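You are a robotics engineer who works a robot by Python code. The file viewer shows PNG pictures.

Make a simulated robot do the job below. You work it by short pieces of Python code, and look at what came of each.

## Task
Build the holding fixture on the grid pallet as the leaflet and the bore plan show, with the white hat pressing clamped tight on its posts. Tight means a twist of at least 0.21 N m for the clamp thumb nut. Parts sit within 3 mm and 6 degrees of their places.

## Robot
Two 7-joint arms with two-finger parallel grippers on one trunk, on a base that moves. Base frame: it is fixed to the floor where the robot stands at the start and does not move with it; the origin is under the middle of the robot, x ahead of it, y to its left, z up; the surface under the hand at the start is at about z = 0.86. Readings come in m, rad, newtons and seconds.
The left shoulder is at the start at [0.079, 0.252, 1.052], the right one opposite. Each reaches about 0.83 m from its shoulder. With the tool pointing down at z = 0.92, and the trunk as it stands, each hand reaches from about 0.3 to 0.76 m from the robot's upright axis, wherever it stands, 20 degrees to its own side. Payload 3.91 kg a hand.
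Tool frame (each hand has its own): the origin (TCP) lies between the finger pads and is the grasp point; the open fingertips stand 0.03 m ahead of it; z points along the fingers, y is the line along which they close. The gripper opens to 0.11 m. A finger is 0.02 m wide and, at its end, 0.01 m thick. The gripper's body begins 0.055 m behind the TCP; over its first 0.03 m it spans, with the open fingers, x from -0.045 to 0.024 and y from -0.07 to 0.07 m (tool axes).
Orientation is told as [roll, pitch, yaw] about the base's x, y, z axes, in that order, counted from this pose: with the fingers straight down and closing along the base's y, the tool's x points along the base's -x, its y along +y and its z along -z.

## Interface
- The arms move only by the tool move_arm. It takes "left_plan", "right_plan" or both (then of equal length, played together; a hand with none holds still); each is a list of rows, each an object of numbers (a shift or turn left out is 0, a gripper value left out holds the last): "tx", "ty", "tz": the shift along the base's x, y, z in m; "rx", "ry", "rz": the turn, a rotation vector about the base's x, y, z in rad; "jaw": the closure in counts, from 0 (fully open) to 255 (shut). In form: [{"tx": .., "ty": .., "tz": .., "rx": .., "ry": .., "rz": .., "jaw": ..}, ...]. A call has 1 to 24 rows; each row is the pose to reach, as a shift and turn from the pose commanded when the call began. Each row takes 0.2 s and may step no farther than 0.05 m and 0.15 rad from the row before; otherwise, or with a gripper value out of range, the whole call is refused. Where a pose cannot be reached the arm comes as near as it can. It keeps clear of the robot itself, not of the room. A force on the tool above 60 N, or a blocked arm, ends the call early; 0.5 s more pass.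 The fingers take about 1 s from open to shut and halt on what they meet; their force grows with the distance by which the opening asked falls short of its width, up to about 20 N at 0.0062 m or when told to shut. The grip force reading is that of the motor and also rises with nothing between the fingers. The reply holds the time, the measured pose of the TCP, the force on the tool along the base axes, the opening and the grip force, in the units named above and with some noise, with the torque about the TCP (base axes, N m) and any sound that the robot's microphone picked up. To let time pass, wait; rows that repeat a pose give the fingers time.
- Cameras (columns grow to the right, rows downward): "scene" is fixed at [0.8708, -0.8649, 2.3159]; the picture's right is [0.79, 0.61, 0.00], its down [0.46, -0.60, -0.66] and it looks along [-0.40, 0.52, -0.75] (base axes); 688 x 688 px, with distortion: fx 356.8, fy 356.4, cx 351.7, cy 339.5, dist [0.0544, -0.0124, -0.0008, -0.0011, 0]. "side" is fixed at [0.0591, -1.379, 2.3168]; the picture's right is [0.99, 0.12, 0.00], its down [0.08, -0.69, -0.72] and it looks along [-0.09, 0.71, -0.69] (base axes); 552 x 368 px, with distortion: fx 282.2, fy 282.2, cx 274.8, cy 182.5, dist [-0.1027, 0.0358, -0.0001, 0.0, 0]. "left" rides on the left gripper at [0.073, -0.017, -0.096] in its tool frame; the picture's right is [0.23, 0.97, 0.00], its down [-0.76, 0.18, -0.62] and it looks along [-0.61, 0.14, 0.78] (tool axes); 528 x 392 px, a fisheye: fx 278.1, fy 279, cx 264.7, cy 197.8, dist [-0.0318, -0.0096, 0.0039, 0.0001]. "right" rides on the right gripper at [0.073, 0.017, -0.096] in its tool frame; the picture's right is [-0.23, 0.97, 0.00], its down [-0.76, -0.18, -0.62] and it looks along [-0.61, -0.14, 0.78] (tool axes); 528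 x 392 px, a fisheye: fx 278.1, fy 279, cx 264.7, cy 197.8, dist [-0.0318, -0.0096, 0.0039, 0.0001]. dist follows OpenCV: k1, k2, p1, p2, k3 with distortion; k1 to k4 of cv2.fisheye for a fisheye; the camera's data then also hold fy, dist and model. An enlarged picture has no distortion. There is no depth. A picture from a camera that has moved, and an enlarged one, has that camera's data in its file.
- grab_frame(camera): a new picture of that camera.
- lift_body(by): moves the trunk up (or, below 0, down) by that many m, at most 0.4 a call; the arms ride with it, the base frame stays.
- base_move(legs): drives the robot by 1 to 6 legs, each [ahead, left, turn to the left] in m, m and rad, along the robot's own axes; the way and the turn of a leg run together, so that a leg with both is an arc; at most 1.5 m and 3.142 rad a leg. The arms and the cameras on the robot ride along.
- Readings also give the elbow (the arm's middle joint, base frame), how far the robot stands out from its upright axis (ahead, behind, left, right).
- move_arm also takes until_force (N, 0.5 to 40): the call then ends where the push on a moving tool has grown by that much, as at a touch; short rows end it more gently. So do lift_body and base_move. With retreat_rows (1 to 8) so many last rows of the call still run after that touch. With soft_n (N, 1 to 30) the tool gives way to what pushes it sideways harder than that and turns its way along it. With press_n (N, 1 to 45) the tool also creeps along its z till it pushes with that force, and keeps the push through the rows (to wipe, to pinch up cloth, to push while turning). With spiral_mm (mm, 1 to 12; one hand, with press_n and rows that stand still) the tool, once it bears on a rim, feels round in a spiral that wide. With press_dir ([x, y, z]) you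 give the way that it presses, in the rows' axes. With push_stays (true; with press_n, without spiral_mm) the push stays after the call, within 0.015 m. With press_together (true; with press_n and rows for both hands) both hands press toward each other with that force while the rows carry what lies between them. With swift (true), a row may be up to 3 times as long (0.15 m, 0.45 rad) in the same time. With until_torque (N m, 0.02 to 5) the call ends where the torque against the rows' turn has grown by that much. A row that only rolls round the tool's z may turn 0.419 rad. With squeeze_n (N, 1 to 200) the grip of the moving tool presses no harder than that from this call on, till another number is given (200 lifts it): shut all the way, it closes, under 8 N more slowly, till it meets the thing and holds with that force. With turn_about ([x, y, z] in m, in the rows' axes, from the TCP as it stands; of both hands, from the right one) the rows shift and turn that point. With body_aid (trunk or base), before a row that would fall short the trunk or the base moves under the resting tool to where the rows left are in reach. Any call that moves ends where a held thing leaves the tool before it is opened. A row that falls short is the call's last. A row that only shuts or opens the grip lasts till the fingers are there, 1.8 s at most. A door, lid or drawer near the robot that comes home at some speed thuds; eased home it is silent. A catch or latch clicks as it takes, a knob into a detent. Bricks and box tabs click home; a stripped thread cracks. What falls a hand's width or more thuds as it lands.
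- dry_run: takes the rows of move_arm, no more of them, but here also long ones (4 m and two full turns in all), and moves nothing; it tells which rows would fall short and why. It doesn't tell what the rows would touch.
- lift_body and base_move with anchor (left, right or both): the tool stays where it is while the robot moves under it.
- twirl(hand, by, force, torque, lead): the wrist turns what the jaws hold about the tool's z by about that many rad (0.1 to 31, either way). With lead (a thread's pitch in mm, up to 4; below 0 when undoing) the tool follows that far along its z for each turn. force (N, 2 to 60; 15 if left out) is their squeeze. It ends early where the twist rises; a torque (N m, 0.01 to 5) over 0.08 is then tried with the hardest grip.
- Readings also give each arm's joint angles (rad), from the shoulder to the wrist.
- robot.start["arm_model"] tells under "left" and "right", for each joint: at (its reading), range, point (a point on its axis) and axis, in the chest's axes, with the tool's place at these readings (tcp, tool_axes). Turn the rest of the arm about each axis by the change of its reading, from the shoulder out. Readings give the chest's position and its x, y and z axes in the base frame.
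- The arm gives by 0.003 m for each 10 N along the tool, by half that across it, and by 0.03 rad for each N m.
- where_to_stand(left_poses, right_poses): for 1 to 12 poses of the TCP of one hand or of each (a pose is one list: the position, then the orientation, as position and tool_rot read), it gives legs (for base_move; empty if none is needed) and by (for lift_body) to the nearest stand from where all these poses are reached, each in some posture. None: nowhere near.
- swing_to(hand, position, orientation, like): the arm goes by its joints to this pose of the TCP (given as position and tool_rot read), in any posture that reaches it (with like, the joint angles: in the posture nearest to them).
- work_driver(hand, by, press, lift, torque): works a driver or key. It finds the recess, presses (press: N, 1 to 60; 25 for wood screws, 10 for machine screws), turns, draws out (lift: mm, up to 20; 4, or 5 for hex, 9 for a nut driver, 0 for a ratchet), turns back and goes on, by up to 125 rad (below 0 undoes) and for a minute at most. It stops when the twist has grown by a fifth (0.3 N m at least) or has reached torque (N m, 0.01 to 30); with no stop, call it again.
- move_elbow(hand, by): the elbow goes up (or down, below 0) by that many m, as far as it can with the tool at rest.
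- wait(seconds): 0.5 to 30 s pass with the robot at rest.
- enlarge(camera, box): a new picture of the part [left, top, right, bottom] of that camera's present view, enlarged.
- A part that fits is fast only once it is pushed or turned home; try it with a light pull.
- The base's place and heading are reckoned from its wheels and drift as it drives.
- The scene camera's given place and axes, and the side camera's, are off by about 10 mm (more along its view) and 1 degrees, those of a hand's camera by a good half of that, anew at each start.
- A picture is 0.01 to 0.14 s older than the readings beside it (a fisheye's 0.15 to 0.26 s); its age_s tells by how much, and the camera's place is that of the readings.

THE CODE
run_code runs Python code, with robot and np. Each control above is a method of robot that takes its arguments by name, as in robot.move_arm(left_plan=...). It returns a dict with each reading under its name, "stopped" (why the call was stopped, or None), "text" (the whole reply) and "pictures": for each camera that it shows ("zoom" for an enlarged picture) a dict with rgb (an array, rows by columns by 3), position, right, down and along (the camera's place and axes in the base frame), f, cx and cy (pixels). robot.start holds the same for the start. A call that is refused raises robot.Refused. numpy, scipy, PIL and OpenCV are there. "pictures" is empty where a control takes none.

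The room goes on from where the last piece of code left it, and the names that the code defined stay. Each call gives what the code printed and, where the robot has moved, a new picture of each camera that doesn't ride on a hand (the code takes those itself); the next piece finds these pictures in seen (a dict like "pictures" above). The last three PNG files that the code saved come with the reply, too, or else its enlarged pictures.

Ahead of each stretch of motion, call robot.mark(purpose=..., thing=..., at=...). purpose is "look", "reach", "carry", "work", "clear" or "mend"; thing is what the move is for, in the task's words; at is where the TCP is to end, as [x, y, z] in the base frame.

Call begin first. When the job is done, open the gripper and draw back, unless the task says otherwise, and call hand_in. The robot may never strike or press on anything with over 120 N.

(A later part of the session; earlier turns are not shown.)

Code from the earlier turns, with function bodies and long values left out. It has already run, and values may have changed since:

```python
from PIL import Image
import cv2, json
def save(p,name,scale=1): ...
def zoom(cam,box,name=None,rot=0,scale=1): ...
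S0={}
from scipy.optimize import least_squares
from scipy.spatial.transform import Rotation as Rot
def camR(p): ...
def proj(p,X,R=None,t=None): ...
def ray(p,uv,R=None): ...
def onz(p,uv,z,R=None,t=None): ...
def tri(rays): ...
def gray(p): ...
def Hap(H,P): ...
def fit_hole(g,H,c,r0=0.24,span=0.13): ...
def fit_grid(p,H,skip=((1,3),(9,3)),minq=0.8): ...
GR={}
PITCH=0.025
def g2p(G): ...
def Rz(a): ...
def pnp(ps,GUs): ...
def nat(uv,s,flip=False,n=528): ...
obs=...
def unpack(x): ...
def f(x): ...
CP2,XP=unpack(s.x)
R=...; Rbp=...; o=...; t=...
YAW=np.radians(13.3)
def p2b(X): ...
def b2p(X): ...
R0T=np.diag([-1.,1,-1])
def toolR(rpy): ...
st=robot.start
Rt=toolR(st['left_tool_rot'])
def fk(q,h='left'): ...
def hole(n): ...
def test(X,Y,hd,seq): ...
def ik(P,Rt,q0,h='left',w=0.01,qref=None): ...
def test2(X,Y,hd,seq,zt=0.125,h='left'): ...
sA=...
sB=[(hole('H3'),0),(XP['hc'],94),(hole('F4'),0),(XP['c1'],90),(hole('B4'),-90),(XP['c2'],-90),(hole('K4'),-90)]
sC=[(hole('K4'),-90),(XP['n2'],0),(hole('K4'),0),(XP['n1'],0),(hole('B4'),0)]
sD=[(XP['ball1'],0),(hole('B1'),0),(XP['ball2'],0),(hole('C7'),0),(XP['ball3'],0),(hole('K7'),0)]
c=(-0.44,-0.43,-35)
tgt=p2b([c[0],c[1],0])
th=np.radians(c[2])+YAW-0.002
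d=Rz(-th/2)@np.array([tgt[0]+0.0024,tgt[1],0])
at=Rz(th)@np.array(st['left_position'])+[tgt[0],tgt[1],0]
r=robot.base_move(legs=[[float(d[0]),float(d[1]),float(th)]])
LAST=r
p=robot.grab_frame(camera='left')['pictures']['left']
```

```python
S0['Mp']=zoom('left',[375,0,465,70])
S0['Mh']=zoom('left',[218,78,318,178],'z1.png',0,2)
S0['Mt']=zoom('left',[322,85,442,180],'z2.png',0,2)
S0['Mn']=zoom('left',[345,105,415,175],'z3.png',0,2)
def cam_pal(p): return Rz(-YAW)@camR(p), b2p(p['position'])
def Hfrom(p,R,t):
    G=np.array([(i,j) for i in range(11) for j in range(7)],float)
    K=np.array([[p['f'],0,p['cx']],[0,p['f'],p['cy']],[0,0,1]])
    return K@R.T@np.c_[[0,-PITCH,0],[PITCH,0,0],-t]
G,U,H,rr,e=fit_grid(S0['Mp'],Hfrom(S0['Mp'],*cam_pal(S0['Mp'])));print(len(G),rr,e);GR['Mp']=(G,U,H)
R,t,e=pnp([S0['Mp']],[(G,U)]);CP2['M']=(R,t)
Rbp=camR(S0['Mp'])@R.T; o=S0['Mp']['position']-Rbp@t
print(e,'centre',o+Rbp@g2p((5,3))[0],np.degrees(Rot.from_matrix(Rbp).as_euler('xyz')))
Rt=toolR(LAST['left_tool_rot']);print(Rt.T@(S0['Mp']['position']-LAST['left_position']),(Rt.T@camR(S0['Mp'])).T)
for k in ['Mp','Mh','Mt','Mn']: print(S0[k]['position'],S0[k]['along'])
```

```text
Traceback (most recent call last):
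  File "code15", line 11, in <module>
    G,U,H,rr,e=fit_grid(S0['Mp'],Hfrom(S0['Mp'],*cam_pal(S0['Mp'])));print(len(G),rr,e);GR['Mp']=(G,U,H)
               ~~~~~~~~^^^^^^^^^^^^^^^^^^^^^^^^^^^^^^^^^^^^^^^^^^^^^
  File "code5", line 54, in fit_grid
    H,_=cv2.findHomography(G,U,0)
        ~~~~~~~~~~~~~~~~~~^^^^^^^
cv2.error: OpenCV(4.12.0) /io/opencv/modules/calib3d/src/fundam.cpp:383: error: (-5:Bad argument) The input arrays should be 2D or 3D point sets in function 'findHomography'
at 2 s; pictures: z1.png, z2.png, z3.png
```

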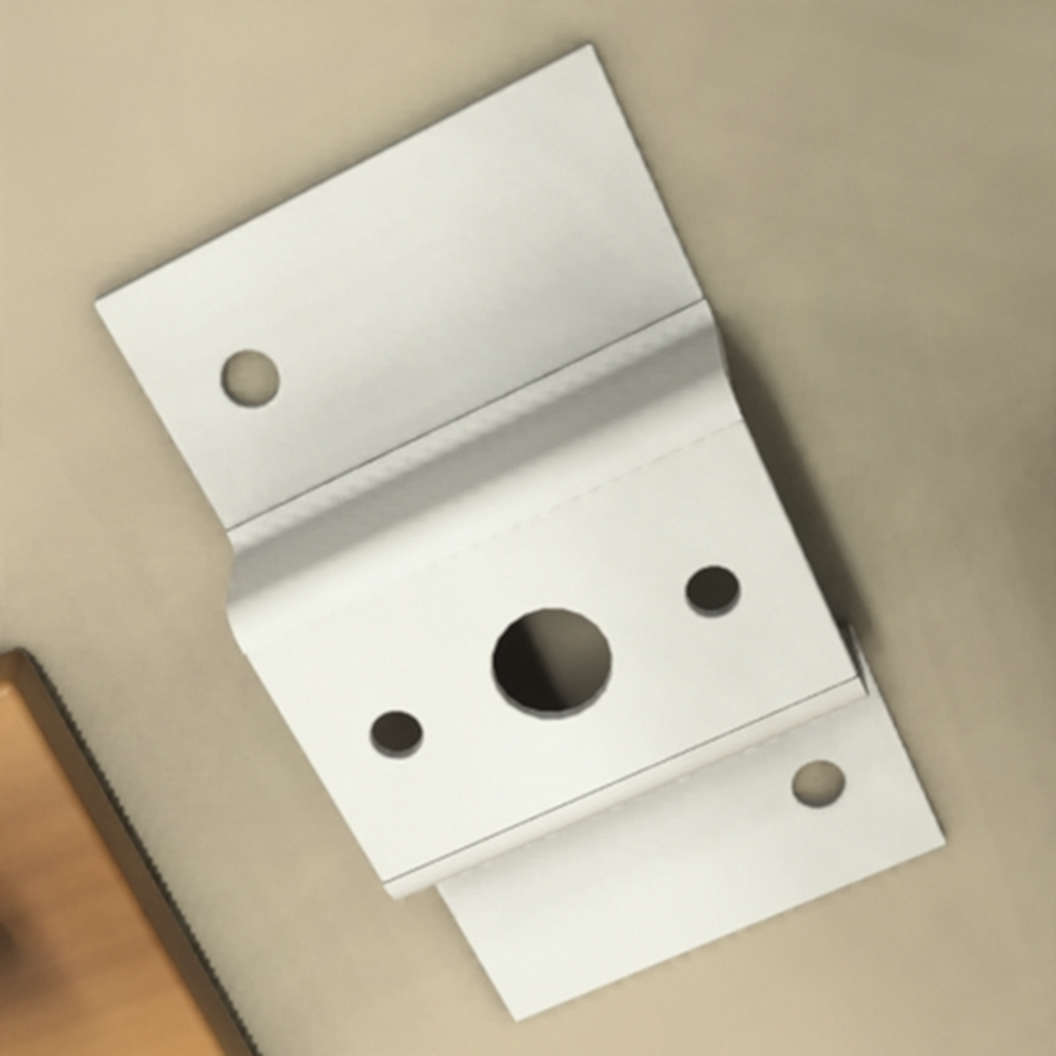

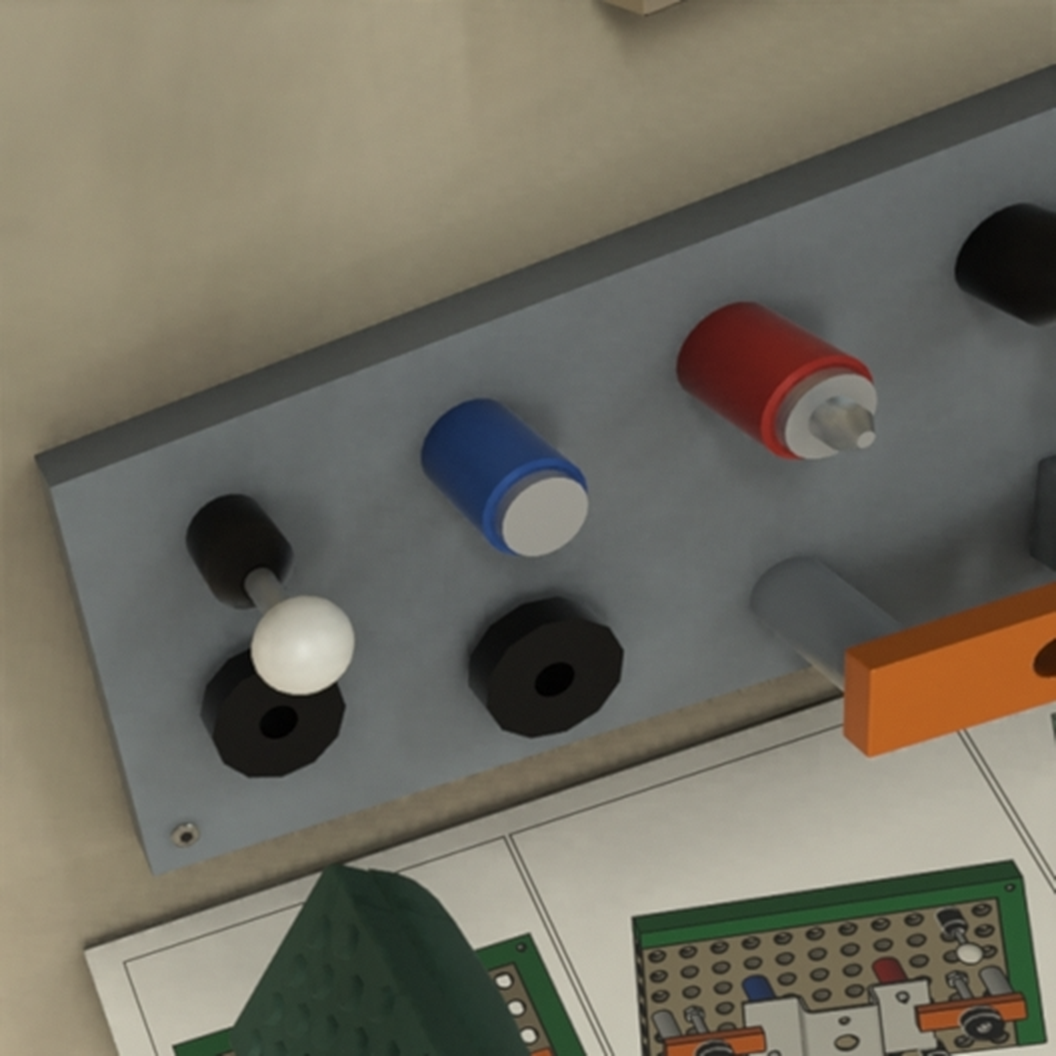

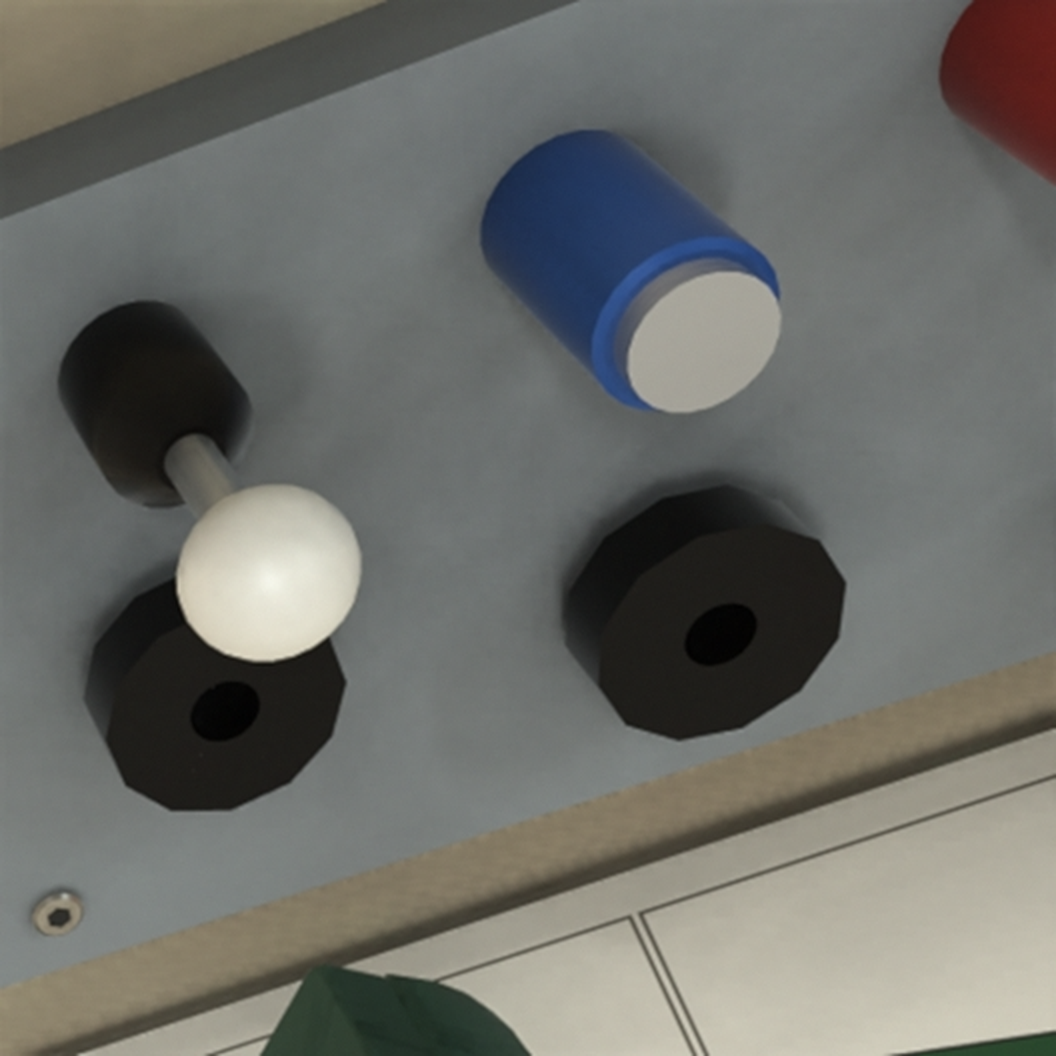

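```python
obs['Mh']=(2,False,dict(ha=(250.5,378.5),hb=(818.5,783.5),hc=(552,663.5),hs1=(713,591),hs2=(397,734.5),k1=(591,43),k2=(95,302),k3=(945,843),k4=(516,1021)))
obs['Mt']=(2,False,dict(red2=(866,438),t3=(51,487),t4=(156,874),t3b=(34,457),c2b=(869,756),c2c=(868,668),pc=(645,15)))
obs['Mn']=(2,False,dict(ball3=(269,573),blue2=(704,341),n1=(720.5,634),n2=(225,711),scr=(58,913)))
def pnp_pts(L,R0,t0,prior=None):
    def f(x):
        R=Rot.from_rotvec(x[:3]).as_matrix()@R0
        r=[(proj(p,X,R,t0+x[3:])-uv).ravel() for p,X,uv in L]
        if prior: r.append(x[:3]*prior)
        return np.concatenate(r)
    s=least_squares(f,np.zeros(6),loss='soft_l1',f_scale=0.5)
    return Rot.from_rotvec(s.x[:3]).as_matrix()@R0,t0+s.x[3:],np.sqrt(np.mean(s.fun**2))
L=[(S0[k],XP[n],nat(uv,2)) for k in ['Mh','Mt','Mn'] for n,uv in obs[k][2].items()]
R,t,e=pnp_pts(L,*cam_pal(S0['Mh']));print(e,t,cam_pal(S0['Mh'])[1])
G,U,H,rr,e=fit_grid(S0['Mp'],Hfrom(S0['Mp'],R,t));print(len(G),rr,e);GR['Mp']=(G,U,H)
CP=dict(CP2);CP['M']=(R,t)
pts={}
for k,(s,fl,d) in obs.items():
    for n,uv in d.items(): pts.setdefault(n,[]).append((k,nat(uv,s,fl)))
names=[n for n in pts if len(set(k[0] for k,_ in pts[n]))>1]
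X0={n:XP[n] for n in names}
def unpack(x):
    C={c:(Rot.from_rotvec(x[6*i:6*i+3]).as_matrix()@CP[c][0],CP[c][1]+x[6*i+3:6*i+6]) for i,c in enumerate('LRSM')}
    return C,{n:X0[n]+x[24+3*i:27+3*i] for i,n in enumerate(names)}
def f(x):
    C,X=unpack(x);r=[]
    for k in GR: r.append((proj(S0[k],g2p(GR[k][0]),*C[k[0]])-GR[k][1]).ravel()/0.2)
    for n in names:
        for k,uv in pts[n]: r.append((proj(S0[k],X[n],*C[k[0]])[0]-uv)/0.4)
    return np.concatenate(r)
s=least_squares(f,np.zeros(24+3*len(names)),loss='soft_l1'); CP2,XP=unpack(s.x)
for n in names: print(n,(XP[n]*1000).round(1),[round(float(np.linalg.norm(proj(S0[k],XP[n],*CP2[k[0]])[0]-uv)),1) for k,uv in pts[n]])
for k in GR:
    R,t=CP2[k[0]];Rbp=camR(S0[k])@R.T; o=S0[k]['position']-Rbp@t
    print(k,'centre',o+Rbp@g2p((5,3))[0],np.degrees(Rot.from_matrix(Rbp).as_euler('xyz')),t)
Rt=toolR(LAST['left_tool_rot']);print(Rt.T@(S0['Mp']['position']-LAST['left_position']),(Rt.T@camR(S0['Mp'])).T)
for k in ['Mp','Mh','Mt','Mn']: print(S0[k]['position'],S0[k]['along'])
for n,L in [('n1',[(822,541),(846,585),(838,640),(800,692),(741,730),(678,741),(626,722),(599,678)]),('n2',[(346,683),(333,736),(292,783),(232,811),(171,811),(124,784)])]:
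    for uv in L:
        d=onz(S0['Mn'],nat(uv,2),XP[n][2],*CP2['M'])-XP[n];print(n,round(np.linalg.norm(d)*1000,1),round(np.degrees(np.arctan2(d[1],d[0]))%30,1))
```

```text
0.884109779924556 [ 0.0433 -0.4161  0.366 ] [ 0.0469 -0.4086  0.3656]
25 0.2480849100801469 0.09295405754411697
ball1 [234.9 -39.1  52.5] [0.2, 0.3]
blue1 [235.2 -90.9  35.5] [0.1, 0.1]
red1 [ 235.1 -143.    47.4] [0.3, 1.1]
ball2 [ 235.  -194.8   52.3] [0.1, 0.1]
c1 [296.8 -80.   49.2] [0.1, 0.1]
c2 [ 297.2 -209.9   48.9] [0.2, 0.4, 0.1]
c1a [307.4 -38.2  49.2] [0.2, 0.3]
c1b [ 306.9 -114.8   49.6] [0.1, 0.1]
c1c [ 286.4 -114.5   48.5] [0.3, 0.5]
c1d [287.  -38.   47.9] [0.3, 0.5]
c2a [ 307.4 -168.2   48.9] [0.1, 0.1]
c2b [ 307.2 -244.6   49.3] [0.2, 1.0, 0.4, 0.9]
c2c [ 286.4 -244.9   48. ] [0.5, 1.5, 0.9]
c2d [ 287.  -168.2   47.7] [0.0, 0.1]
t1 [210.6  -5.1  -5.2] [0.2, 0.3]
t2 [319.6  -5.2  -3.8] [0.1, 0.1]
red2 [ 234.6 -247.6   47.7] [0.3, 0.8, 2.4]
blue2 [ 235.  -298.7   35.8] [0.1, 0.0, 0.7, 0.2]
ball3 [ 235.1 -350.7   52.3] [0.4, 0.4, 0.5, 0.0]
n1 [ 288.8 -291.7   13.2] [0.2, 0.6, 0.5, 0.1]
n2 [ 276.2 -351.    13.2] [0.1, 0.1, 0.0]
sB [ 74.6 -25.2  69.6] [0.4, 0.2, 0.4]
sK [  75.  -224.9   69.3] [0.3, 0.1, 1.7]
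t3 [ 210.5 -384.4   -4.7] [0.4, 1.2, 0.1, 0.5]
t4 [ 319.7 -384.3   -3.6] [0.2, 0.4, 0.1, 1.0]
scr [ 309.9 -374.9   -3. ] [0.3, 0.2, 0.2]
t3b [ 210.3 -384.7  -23.4] [0.4, 0.1, 0.6]
pc [ 162.8 -261.4   -1. ] [1.4, 0.5, 0.4]
ha [ 164.7 -502.7  -21.1] [0.0, 0.1, 0.1]
hb [ 260.8 -445.7  -21. ] [0.1, 0.3, 0.4]
hc [ 212.7 -474.1    3.9] [0.1, 0.3, 0.4]
hs1 [ 211.  -448.2    3.7] [0.1, 0.2, 0.3]
hs2 [ 214.7 -500.1    3.8] [0.2, 0.3, 0.5]
k1 [ 140.4 -439.5  -22.1] [0.2, 0.4, 0.3]
k2 [ 146.2 -519.   -21.7] [0.2, 0.5, 0.5]
k3 [ 279.3 -429.6  -21.1] [0.1, 0.7, 0.5]
k4 [ 285.3 -508.9  -21.1] [0.4, 0.5, 0.2]
Lp centre [0.4958 0.2417 0.8859] [-0.0517  0.2955 13.24  ] [-0.0201 -0.0487  0.3656]
Rp centre [0.4941 0.2414 0.892 ] [-0.0154  0.0693 13.358 ] [-0.1162 -0.3418  0.4317]
Sp centre [0.4867 0.2188 0.8617] [-0.6248 -0.4582 14.3298] [ 0.1905 -1.2858  1.4408]
Mp centre [0.4945 0.2469 0.8852] [-0.1058  0.0239 13.7177] [ 0.0438 -0.4145  0.3668]
[ 0.0729 -0.0192 -0.0958] [[ 0.2267  0.974   0.0003]
 [-0.7623  0.1776 -0.6224]
 [-0.6063  0.1409  0.7827]]
[ 0.5329 -0.041   1.2526] [ 0.6166 -0.0941 -0.7816]
[ 0.5329 -0.041   1.2526] [ 0.6166 -0.0941 -0.7816]
[ 0.5329 -0.041   1.2526] [ 0.6166 -0.0941 -0.7816]
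[ 0.5329 -0.041   1.2526] [ 0.6166 -0.0941 -0.7816]
n1 15.1 4.4
n1 14.9 4.4
n1 15.0 4.7
n1 15.1 5.4
n1 15.2 5.4
n1 15.1 5.9
n1 14.7 4.7
n1 14.7 2.2
n2 15.0 23.1
n2 15.1 24.0
n2 15.2 24.5
n2 15.2 24.1
n2 15.0 23.6
n2 15.0 22.6
at 2 s; pictures: none, as the robot has not moved
```

```python
YAW=np.radians(13.7); PC=np.array([0.4955,0.247,0.885]); PAL=PC-Rz(YAW)@g2p((5,3))[0]
for n,y in zip(['ball1','blue1','red1','ball2','red2','blue2','ball3'],np.linspace(-0.039,-0.3508,7)): XP[n][:2]=(0.235,y)
def jaw(gap): return float(np.clip(255*(1-gap/0.11),0,255))
def cur(): return np.array(LAST['left_position']),toolR(LAST['left_tool_rot'])
def brief(r):
    P=b2p(r['left_position']);e=np.degrees(Rot.from_matrix(Rz(-YAW)@toolR(r['left_tool_rot'])@R0T).as_euler('xyz'))
    print('t',r['time'],'P',(P*1000).round(1),'rot',e.round(2),'F',(Rz(-YAW)@r['left_wrist_force']).round(1),'T',(Rz(-YAW)@r['left_ft_torque']).round(2),'gap',r['left_finger_gap'],'grip',r['left_gripper_force'],'q',r['left_joint angles'],'stopped:',r['stopped'])
    for l in r['text'].split('\n'):
        if not l.startswith(('time','left_','right_','trunk travel','robot x','stands out','chest')): print('   >>',l)
def path_rows(wps,R1=None,gap=None,step=0.04,rad=0.03,rot_span=(0,1),jaw_span=(0,0.7),nmin=2,turn=None):
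    # wps: base-frame points after the present one; corners rounded, eased in and out
    P0,R0=cur();W=[P0]+[np.array(w,float) for w in wps];pts=[W[0]]
    for i in range(1,len(W)-1):
        a,b,c=W[i-1],W[i],W[i+1];ra=min(rad,np.linalg.norm(b-a)*0.5);rc=min(rad,np.linalg.norm(c-b)*0.5)
        s=b+(a-b)/np.linalg.norm(a-b)*ra;e=b+(c-b)/np.linalg.norm(c-b)*rc
        pts+=[(1-u)**2*s+2*u*(1-u)*b+u*u*e for u in np.linspace(0,1,9)]
    pts=np.array(pts+[W[-1]]);S=np.r_[0,np.cumsum(np.linalg.norm(np.diff(pts,axis=0),axis=1))]+np.arange(len(pts))*1e-9
    if R1 is None: rv=np.zeros(3)
    else: rv=Rot.from_matrix(R1@R0.T).as_rotvec()
    g0=LAST['left_finger_gap']
    for n in range(nmin,25):
        k=(np.arange(n)+0.5);v=np.minimum(1,np.minimum(k+0.3,n-k+0.3)/2.3);u=np.cumsum(v)/v.sum()
        X=np.stack([np.interp(u*S[-1],S,pts[:,j]) for j in range(3)],1)-P0
        w=np.clip((u-rot_span[0])/(rot_span[1]-rot_span[0]),0,1)
        if np.linalg.norm(np.diff(np.r_[[np.zeros(3)],X],axis=0),axis=1).max()<=step and np.diff(np.r_[0,w]).max()*np.linalg.norm(rv)<=0.148: break
    rows=[]
    for i in range(n):
        d=dict(zip(['tx','ty','tz','rx','ry','rz'],map(float,np.r_[X[i],rv*w[i]])))
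        if gap is not None:
            a=np.clip((u[i]-jaw_span[0])/(jaw_span[1]-jaw_span[0]),0,1)
            if a>0: d['jaw']=jaw(g0+(gap-g0)*a)
        rows.append(d)
    return rows
def run(rows,check=True,**kw):
    global LAST
    if check:
        t=robot.dry_run(left_plan=rows)['text']
        if 'every row' not in t: raise RuntimeError(t)
    r=robot.move_arm(left_plan=rows,**kw);LAST=r;brief(r);return r
def TR(yawdeg): return toolR([0,0,YAW+np.radians(yawdeg)])
def mark(purpose,thing,Pp): robot.mark(purpose=purpose,thing=thing,at=[round(float(v),4) for v in p2b(Pp)])
def at(n,z,d=(0,0)):
    P=XP[n] if n in XP else hole(n); return np.array([P[0]+d[0],P[1]+d[1],z])
VIEWS=[dict(P=np.array(LAST['left_position']),Rt=toolR(LAST['left_tool_rot']),R=CP2['M'][0],t=CP2['M'][1],cp=S0['Mp']['position'],cR=camR(S0['Mp']))]
T=at('blue2',0.100)
mark('reach','blue post',at('blue2',0.035))
r=run(path_rows([p2b(T+[0,0,0.04]),p2b(T)],TR(0),gap=0.038))
p=robot.grab_frame(camera='left')['pictures']['left'];save(p,'l.png',2)
Z=zoom('left',[130,20,410,300],'z1.png',0,2)
Rt=toolR(LAST['left_tool_rot']);print(Rt.T@(Z['position']-LAST['left_position']),p['position'],Z['position'])
```

```text
t 4.5 P [ 234.9 -302.2  100.1] rot [-0.11  0.11  0.05] F [-0.3  0.4  0.1] T [-0.04 -0.02 -0.03] gap 0.038 grip 0.0 q [0.08, 2.004, 0.518, 1.621, 1.95, -1.536, 0.876] stopped: None
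   >> left joints allow a turn about the tool's z of: [3.84, -2.443]
[ 0.0732 -0.0179 -0.0948] [0.6261 0.0781 1.0801] [0.6261 0.0781 1.0801]
at 4 s; pictures: scene, side, l.png, z1.png
```

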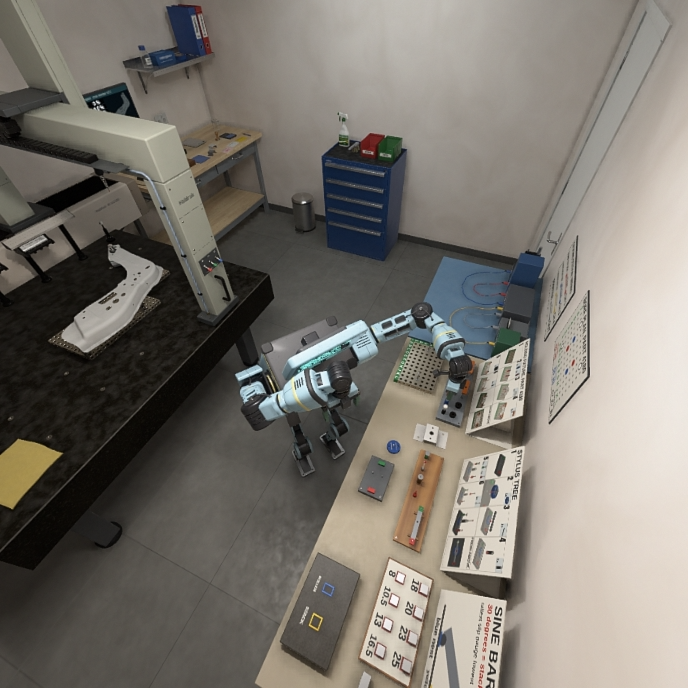

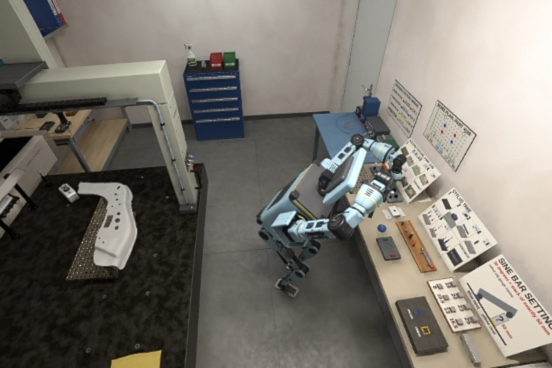

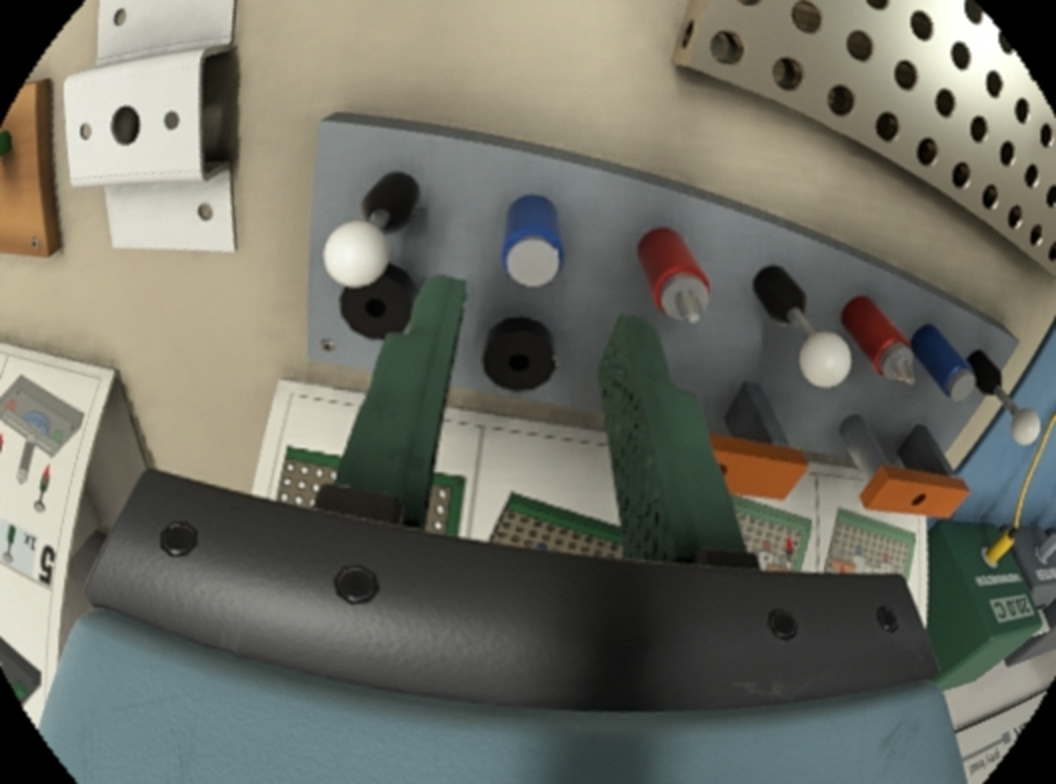

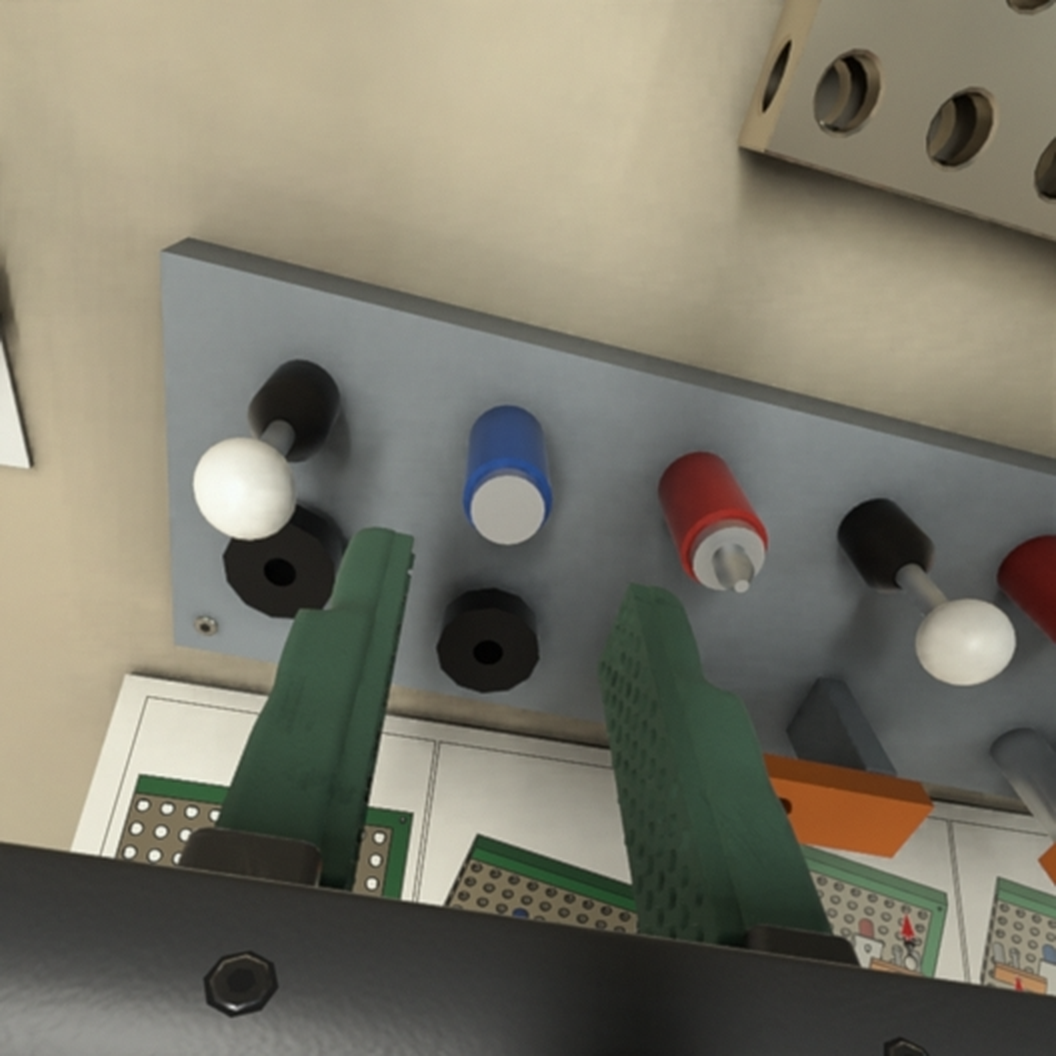

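```python
def fish(p,Y):
    Y=np.atleast_2d(Y);rr=np.hypot(Y[:,0],Y[:,1]);th=np.arctan2(rr,Y[:,2]);k=[-0.0318,-0.0096,0.0039,0.0001]
    td=th*(1+k[0]*th**2+k[1]*th**4+k[2]*th**6+k[3]*th**8)
    return np.c_[264.7+278.1*td*Y[:,0]/rr,197.8+279*td*Y[:,1]/rr]
def grid_obs(p,R,t,skip=((1,3),(9,3)),minq=0.75):
    H=Hfrom(p,R,t);g=gray(p);L=[]
    for i in range(11):
        for j in range(7):
            if (i,j) in skip or ((g2p((i,j))[0]-t)@R)[2]<0.03: continue
            o=fit_hole(g,H,(i,j))
            if o is None or o[2]<minq or np.linalg.norm(o[0]-(i,j))>0.15 or abs(o[1]-0.25)>0.025: continue
            L.append((p,g2p((i,j))[0],Hap(H,o[0][None])[0]))
    return L
d=dict(ball3=(245,488),blue2=(507,508),red2=(741,585.5),ball2=(965.5,641.5),n1=(487,652),n2=(280,571.5),scr=(205.5,625),t3=(162,251),t4=(174,644))
L1=[(Z,XP[n],nat(uv,2)) for n,uv in d.items()]+[(Z,hole('L7'),nat((848,92),2)),(Z,hole('K7'),nat((961.5,128),2))]
R,t,e=pnp_pts(L1,*cam_pal(Z));print(e,t,cam_pal(Z)[1],np.degrees(Rot.from_matrix(camR(Z)@R.T).as_euler('xyz')))
print([np.round(proj(p,X,R,t)[0]-uv,1) for p,X,uv in L1])
Zg=zoom('left',[345,0,485,110])
L2=grid_obs(Zg,R,t);print(len(L2))
R2,t2,e=pnp_pts(L2,R,t);print(e,t2,np.degrees(Rot.from_matrix(camR(Z)@R2.T).as_euler('xyz')))
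R,t,e=pnp_pts(L1+L2,R,t);print(e,t,np.degrees(Rot.from_matrix(camR(Z)@R.T).as_euler('xyz')))
VIEWS.append(dict(P=np.array(LAST['left_position']),Rt=toolR(LAST['left_tool_rot']),R=R,t=t,cp=Z['position'],cR=camR(Z)))
S0['Lf3']=zoom('left',[205,110,335,240],'z1.png',0,2)
S0['Sg']=zoom('scene',[405,340,505,440],'z2.png',0,1.5)
S0['Dg']=zoom('side',[360,150,420,210],'z3.png',0,2)
print(LAST['text'])
```

```text
0.2684562361520969 [ 0.1642 -0.3162  0.1939] [ 0.1619 -0.32    0.1951] [-0.0366  0.0004 13.7137]
[array([0., 0.]), array([0.1, 0.6]), array([ 0.2, -0.5]), array([-0.1,  0.5]), array([0.2, 0. ]), array([-0.6,  0. ]), array([-0.1,  0. ]), array([ 0.2, -0.2]), array([ 0.3, -0.1]), array([ 0. , -0.1]), array([-0.3, -0.1])]
19
0.5558765734036275 [ 0.1622 -0.3158  0.1949] [ 0.084   0.4443 13.802 ]
0.657549851369711 [ 0.1644 -0.3159  0.1945] [ 0.046  -0.1317 13.7135]
time: 4.5
left_position: [0.6928, 0.1127, 0.9851]
left_tool_rot: [-0.002, 0.002, 0.24]
left_wrist_force: [-0.4, 0.3, 0.1]
left_ft_torque: [-0.03, -0.03, -0.03]
left_finger_gap: 0.038
left_gripper_force: 0.0
left_joint angles: [0.08, 2.004, 0.518, 1.621, 1.95, -1.536, 0.876]
left_elbow: [0.4287, 0.2706, 1.1731]
right_position: [0.452, -0.3595, 1.2295]
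right_tool_rot: [0.001, -0.001, -0.379]
right_wrist_force: [0.0, 0.4, -0.3]
right_ft_torque: [-0.02, -0.01, 0.0]
right_finger_gap: 0.11
right_gripper_force: 0.0
right_joint angles: [2.855, 0.178, -1.414, 1.248, -0.941, 2.011, -1.871]
right_elbow: [0.2634, -0.5533, 1.2697]
left joints allow a turn about the tool's z of: [3.84, -2.443]
trunk travel left (down, up): [-0.314, 0.2]
robot x, y, heading: [0.0652, -0.1743, -0.38]
stands out: [0.53, 0.313, 0.619, 0.353]
chest position: [0.1211, -0.1935, 1.0632]
chest axes: [[0.7805, -0.3109, -0.5424], [0.3701, 0.929, 0.0], [0.5039, -0.2008, 0.8401]]
at 4 s; pictures: z1.png, z2.png, z3.png
```

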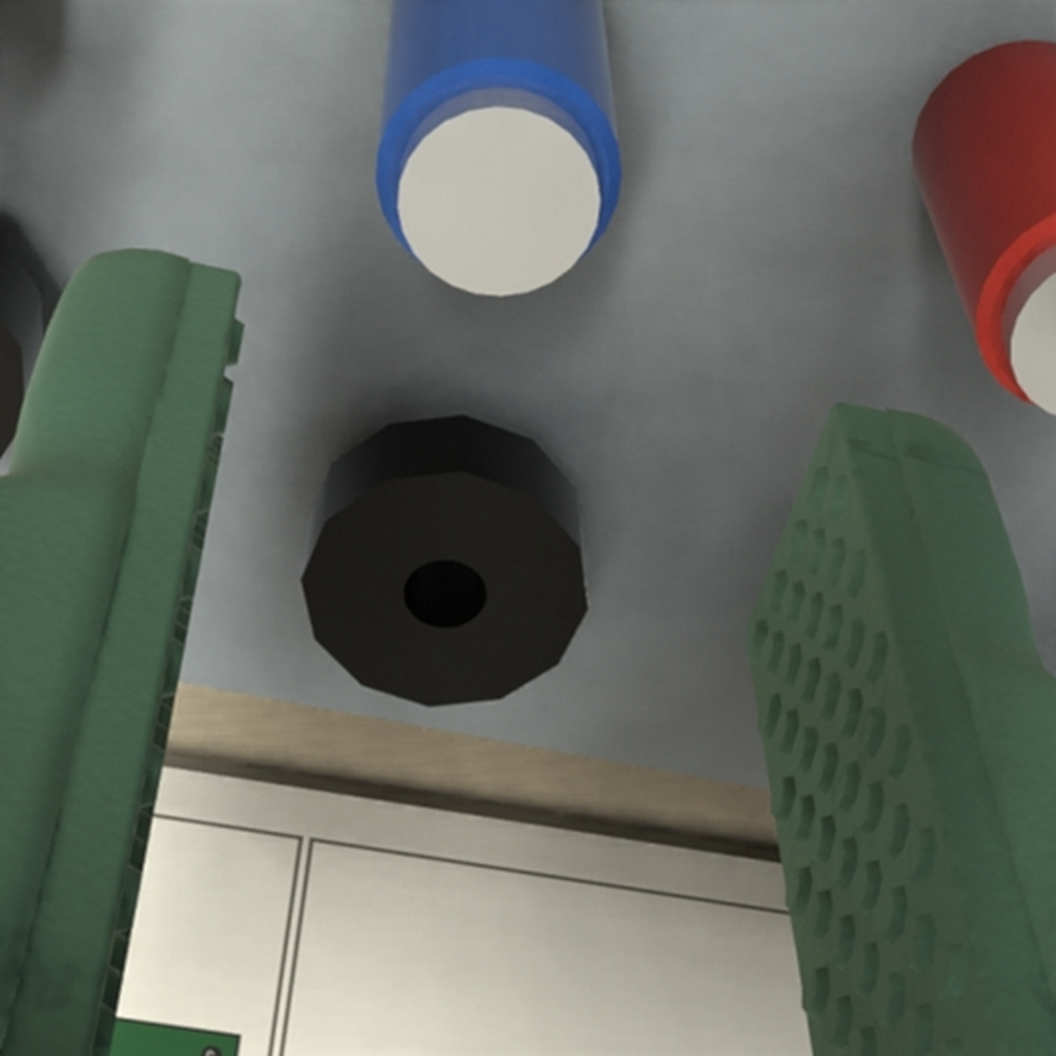

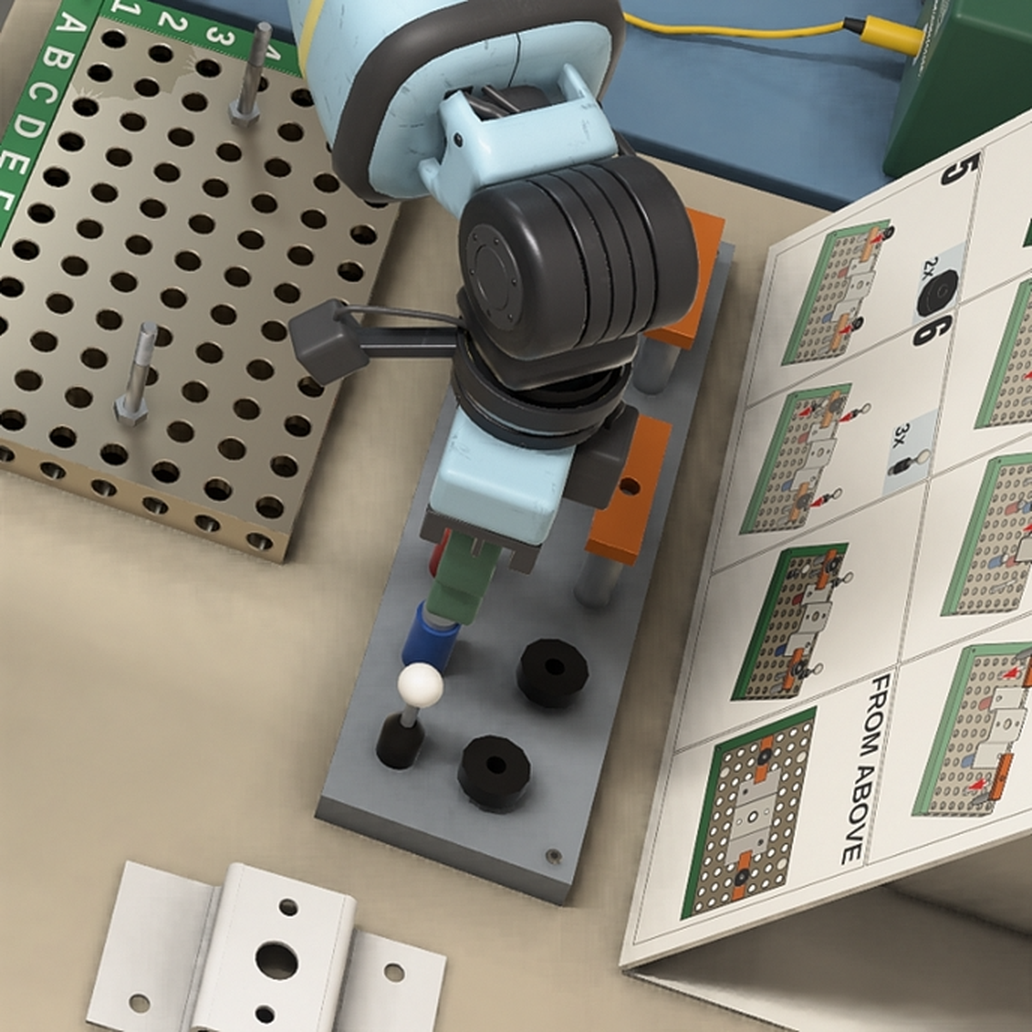

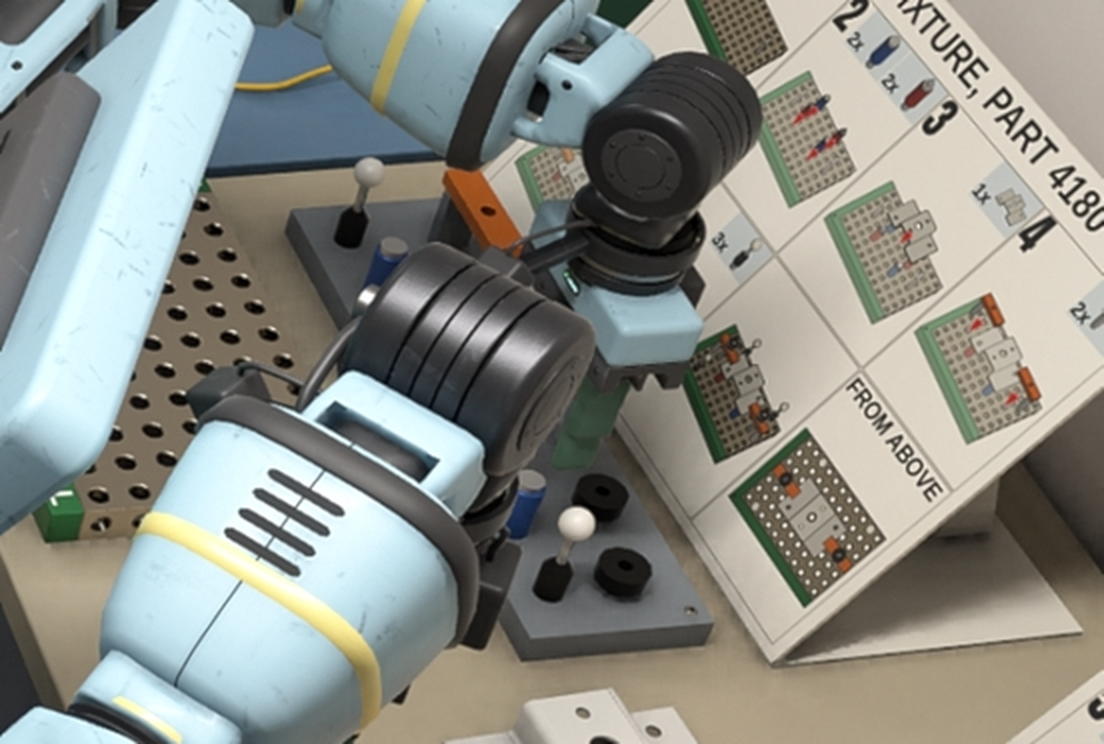

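```python
RCN=Rot.from_matrix([v['Rt'].T@v['cR'] for v in VIEWS]+[toolR(st['left_tool_rot']).T@camR(S0['Lp'])]).mean().as_matrix()
FO=[('Lf1',(818,266),1,-1,0.1098),('Lf1',(818,540),-1,-1,0.1098),('Lf2',(318,186),1,1,0.1098),('Lf2',(184,413),-1,1,0.1098),('Lf3',(242,270),1,-1,0.038),('Lf3',(835,400),1,1,0.038),('Lf3',(746,630),-1,1,0.038)]
def f(x):
    R=Rot.from_rotvec(x[:3]).as_matrix()@RCN
    r=[(proj(S0[k],np.array([sx*x[6],sy*(g/2+x[7]),0.03]),R,x[3:6])[0]-nat(uv,2))/1.0 for k,uv,sx,sy,g in FO]
    return np.concatenate(r+[x[:3]/np.radians([0.15,0.15,0.4])])
s=least_squares(f,[0,0,0,0.073,-0.017,-0.096,0.01,0],x_scale=0.001);print(np.degrees(s.x[:3]),s.x[3:]*1000,s.fun.round(1))
RC=Rot.from_rotvec(s.x[:3]).as_matrix()@RCN;TC=s.x[3:6].copy()
def tool_from_cam(R,t): Rt=R@RC.T; return Rt,t-Rt@TC
def eul(Rt): return np.degrees(Rot.from_matrix(Rt@R0T).as_euler('xyz'))
for v in VIEWS:
    Rt,P=tool_from_cam(v['R'],v['t']);print(P*1000,eul(Rt),b2p(v['P'])*1000,eul(Rz(-YAW)@v['Rt']))
def overlay(p,R,t,lines,name,scale=2,crop=None):
    im=np.asarray(p['rgb']).astype(np.uint8);o=np.zeros(2)
    if crop: im=im[crop[1]:crop[3],crop[0]:crop[2]];o=np.array(crop[:2])
    im=cv2.resize(im,None,fx=scale,fy=scale,interpolation=cv2.INTER_CUBIC)
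    for X in lines:
        uv=((proj(p,np.array(X),R,t)-o+0.5)*scale-0.5)*16
        cv2.polylines(im,[uv.round().astype(np.int32)],False,(255,255,0),1,cv2.LINE_AA,4)
    Image.fromarray(im).save(name)
def circ(c,r,n=40): a=np.linspace(0,2*np.pi,n);return np.array(c)+np.c_[r*np.cos(a),r*np.sin(a),0*a]
box=[np.array([[-.01,-.029,0.0],[-.01,-.029,.03],[.01,-.029,.03],[.01,-.029,0.0]])@Rt.T+P]
overlay(S0['Sg'],*CP2['S'],box+[circ(XP['blue2'],0.0085),circ(XP['n1'],0.015)],'z2.png',6,(240,330,410,500))
overlay(Z,VIEWS[-1]['R'],VIEWS[-1]['t'],[circ(at(n,z),r) for n in ['blue2','red2'] for z,r in [(-0.004,0.01),(0.032,0.01)]]+[circ(at(n,z),r) for n in ['ball3','ball2'] for z,r in [(-0.004,0.009),(0.018,0.009)]],'z1.png')
```

```text
[ 0.0131 -0.0126 -0.2859] [ 73.0682 -19.0088 -92.5289   9.7469   0.7183] [-0.3  0.2  0.3 -0.7 -0.7 -0.4  0.6  0.1  0.   0.7  0.5 -0.7 -0.4  0.9  0.1 -0.1 -0.7]
[ 114.4419 -441.5656  274.3918] [  0.088   -0.0551 -35.6483] [ 113.8138 -440.365   271.9   ] [ -0.0573  -0.1146 -35.3578]
[ 237.3206 -297.4137  101.6954] [-0.1828  0.1416 -0.1615] [ 234.8793 -302.2072  100.1   ] [-0.1146  0.1146  0.051 ]
at 4 s; pictures: z2.png, z1.png
```

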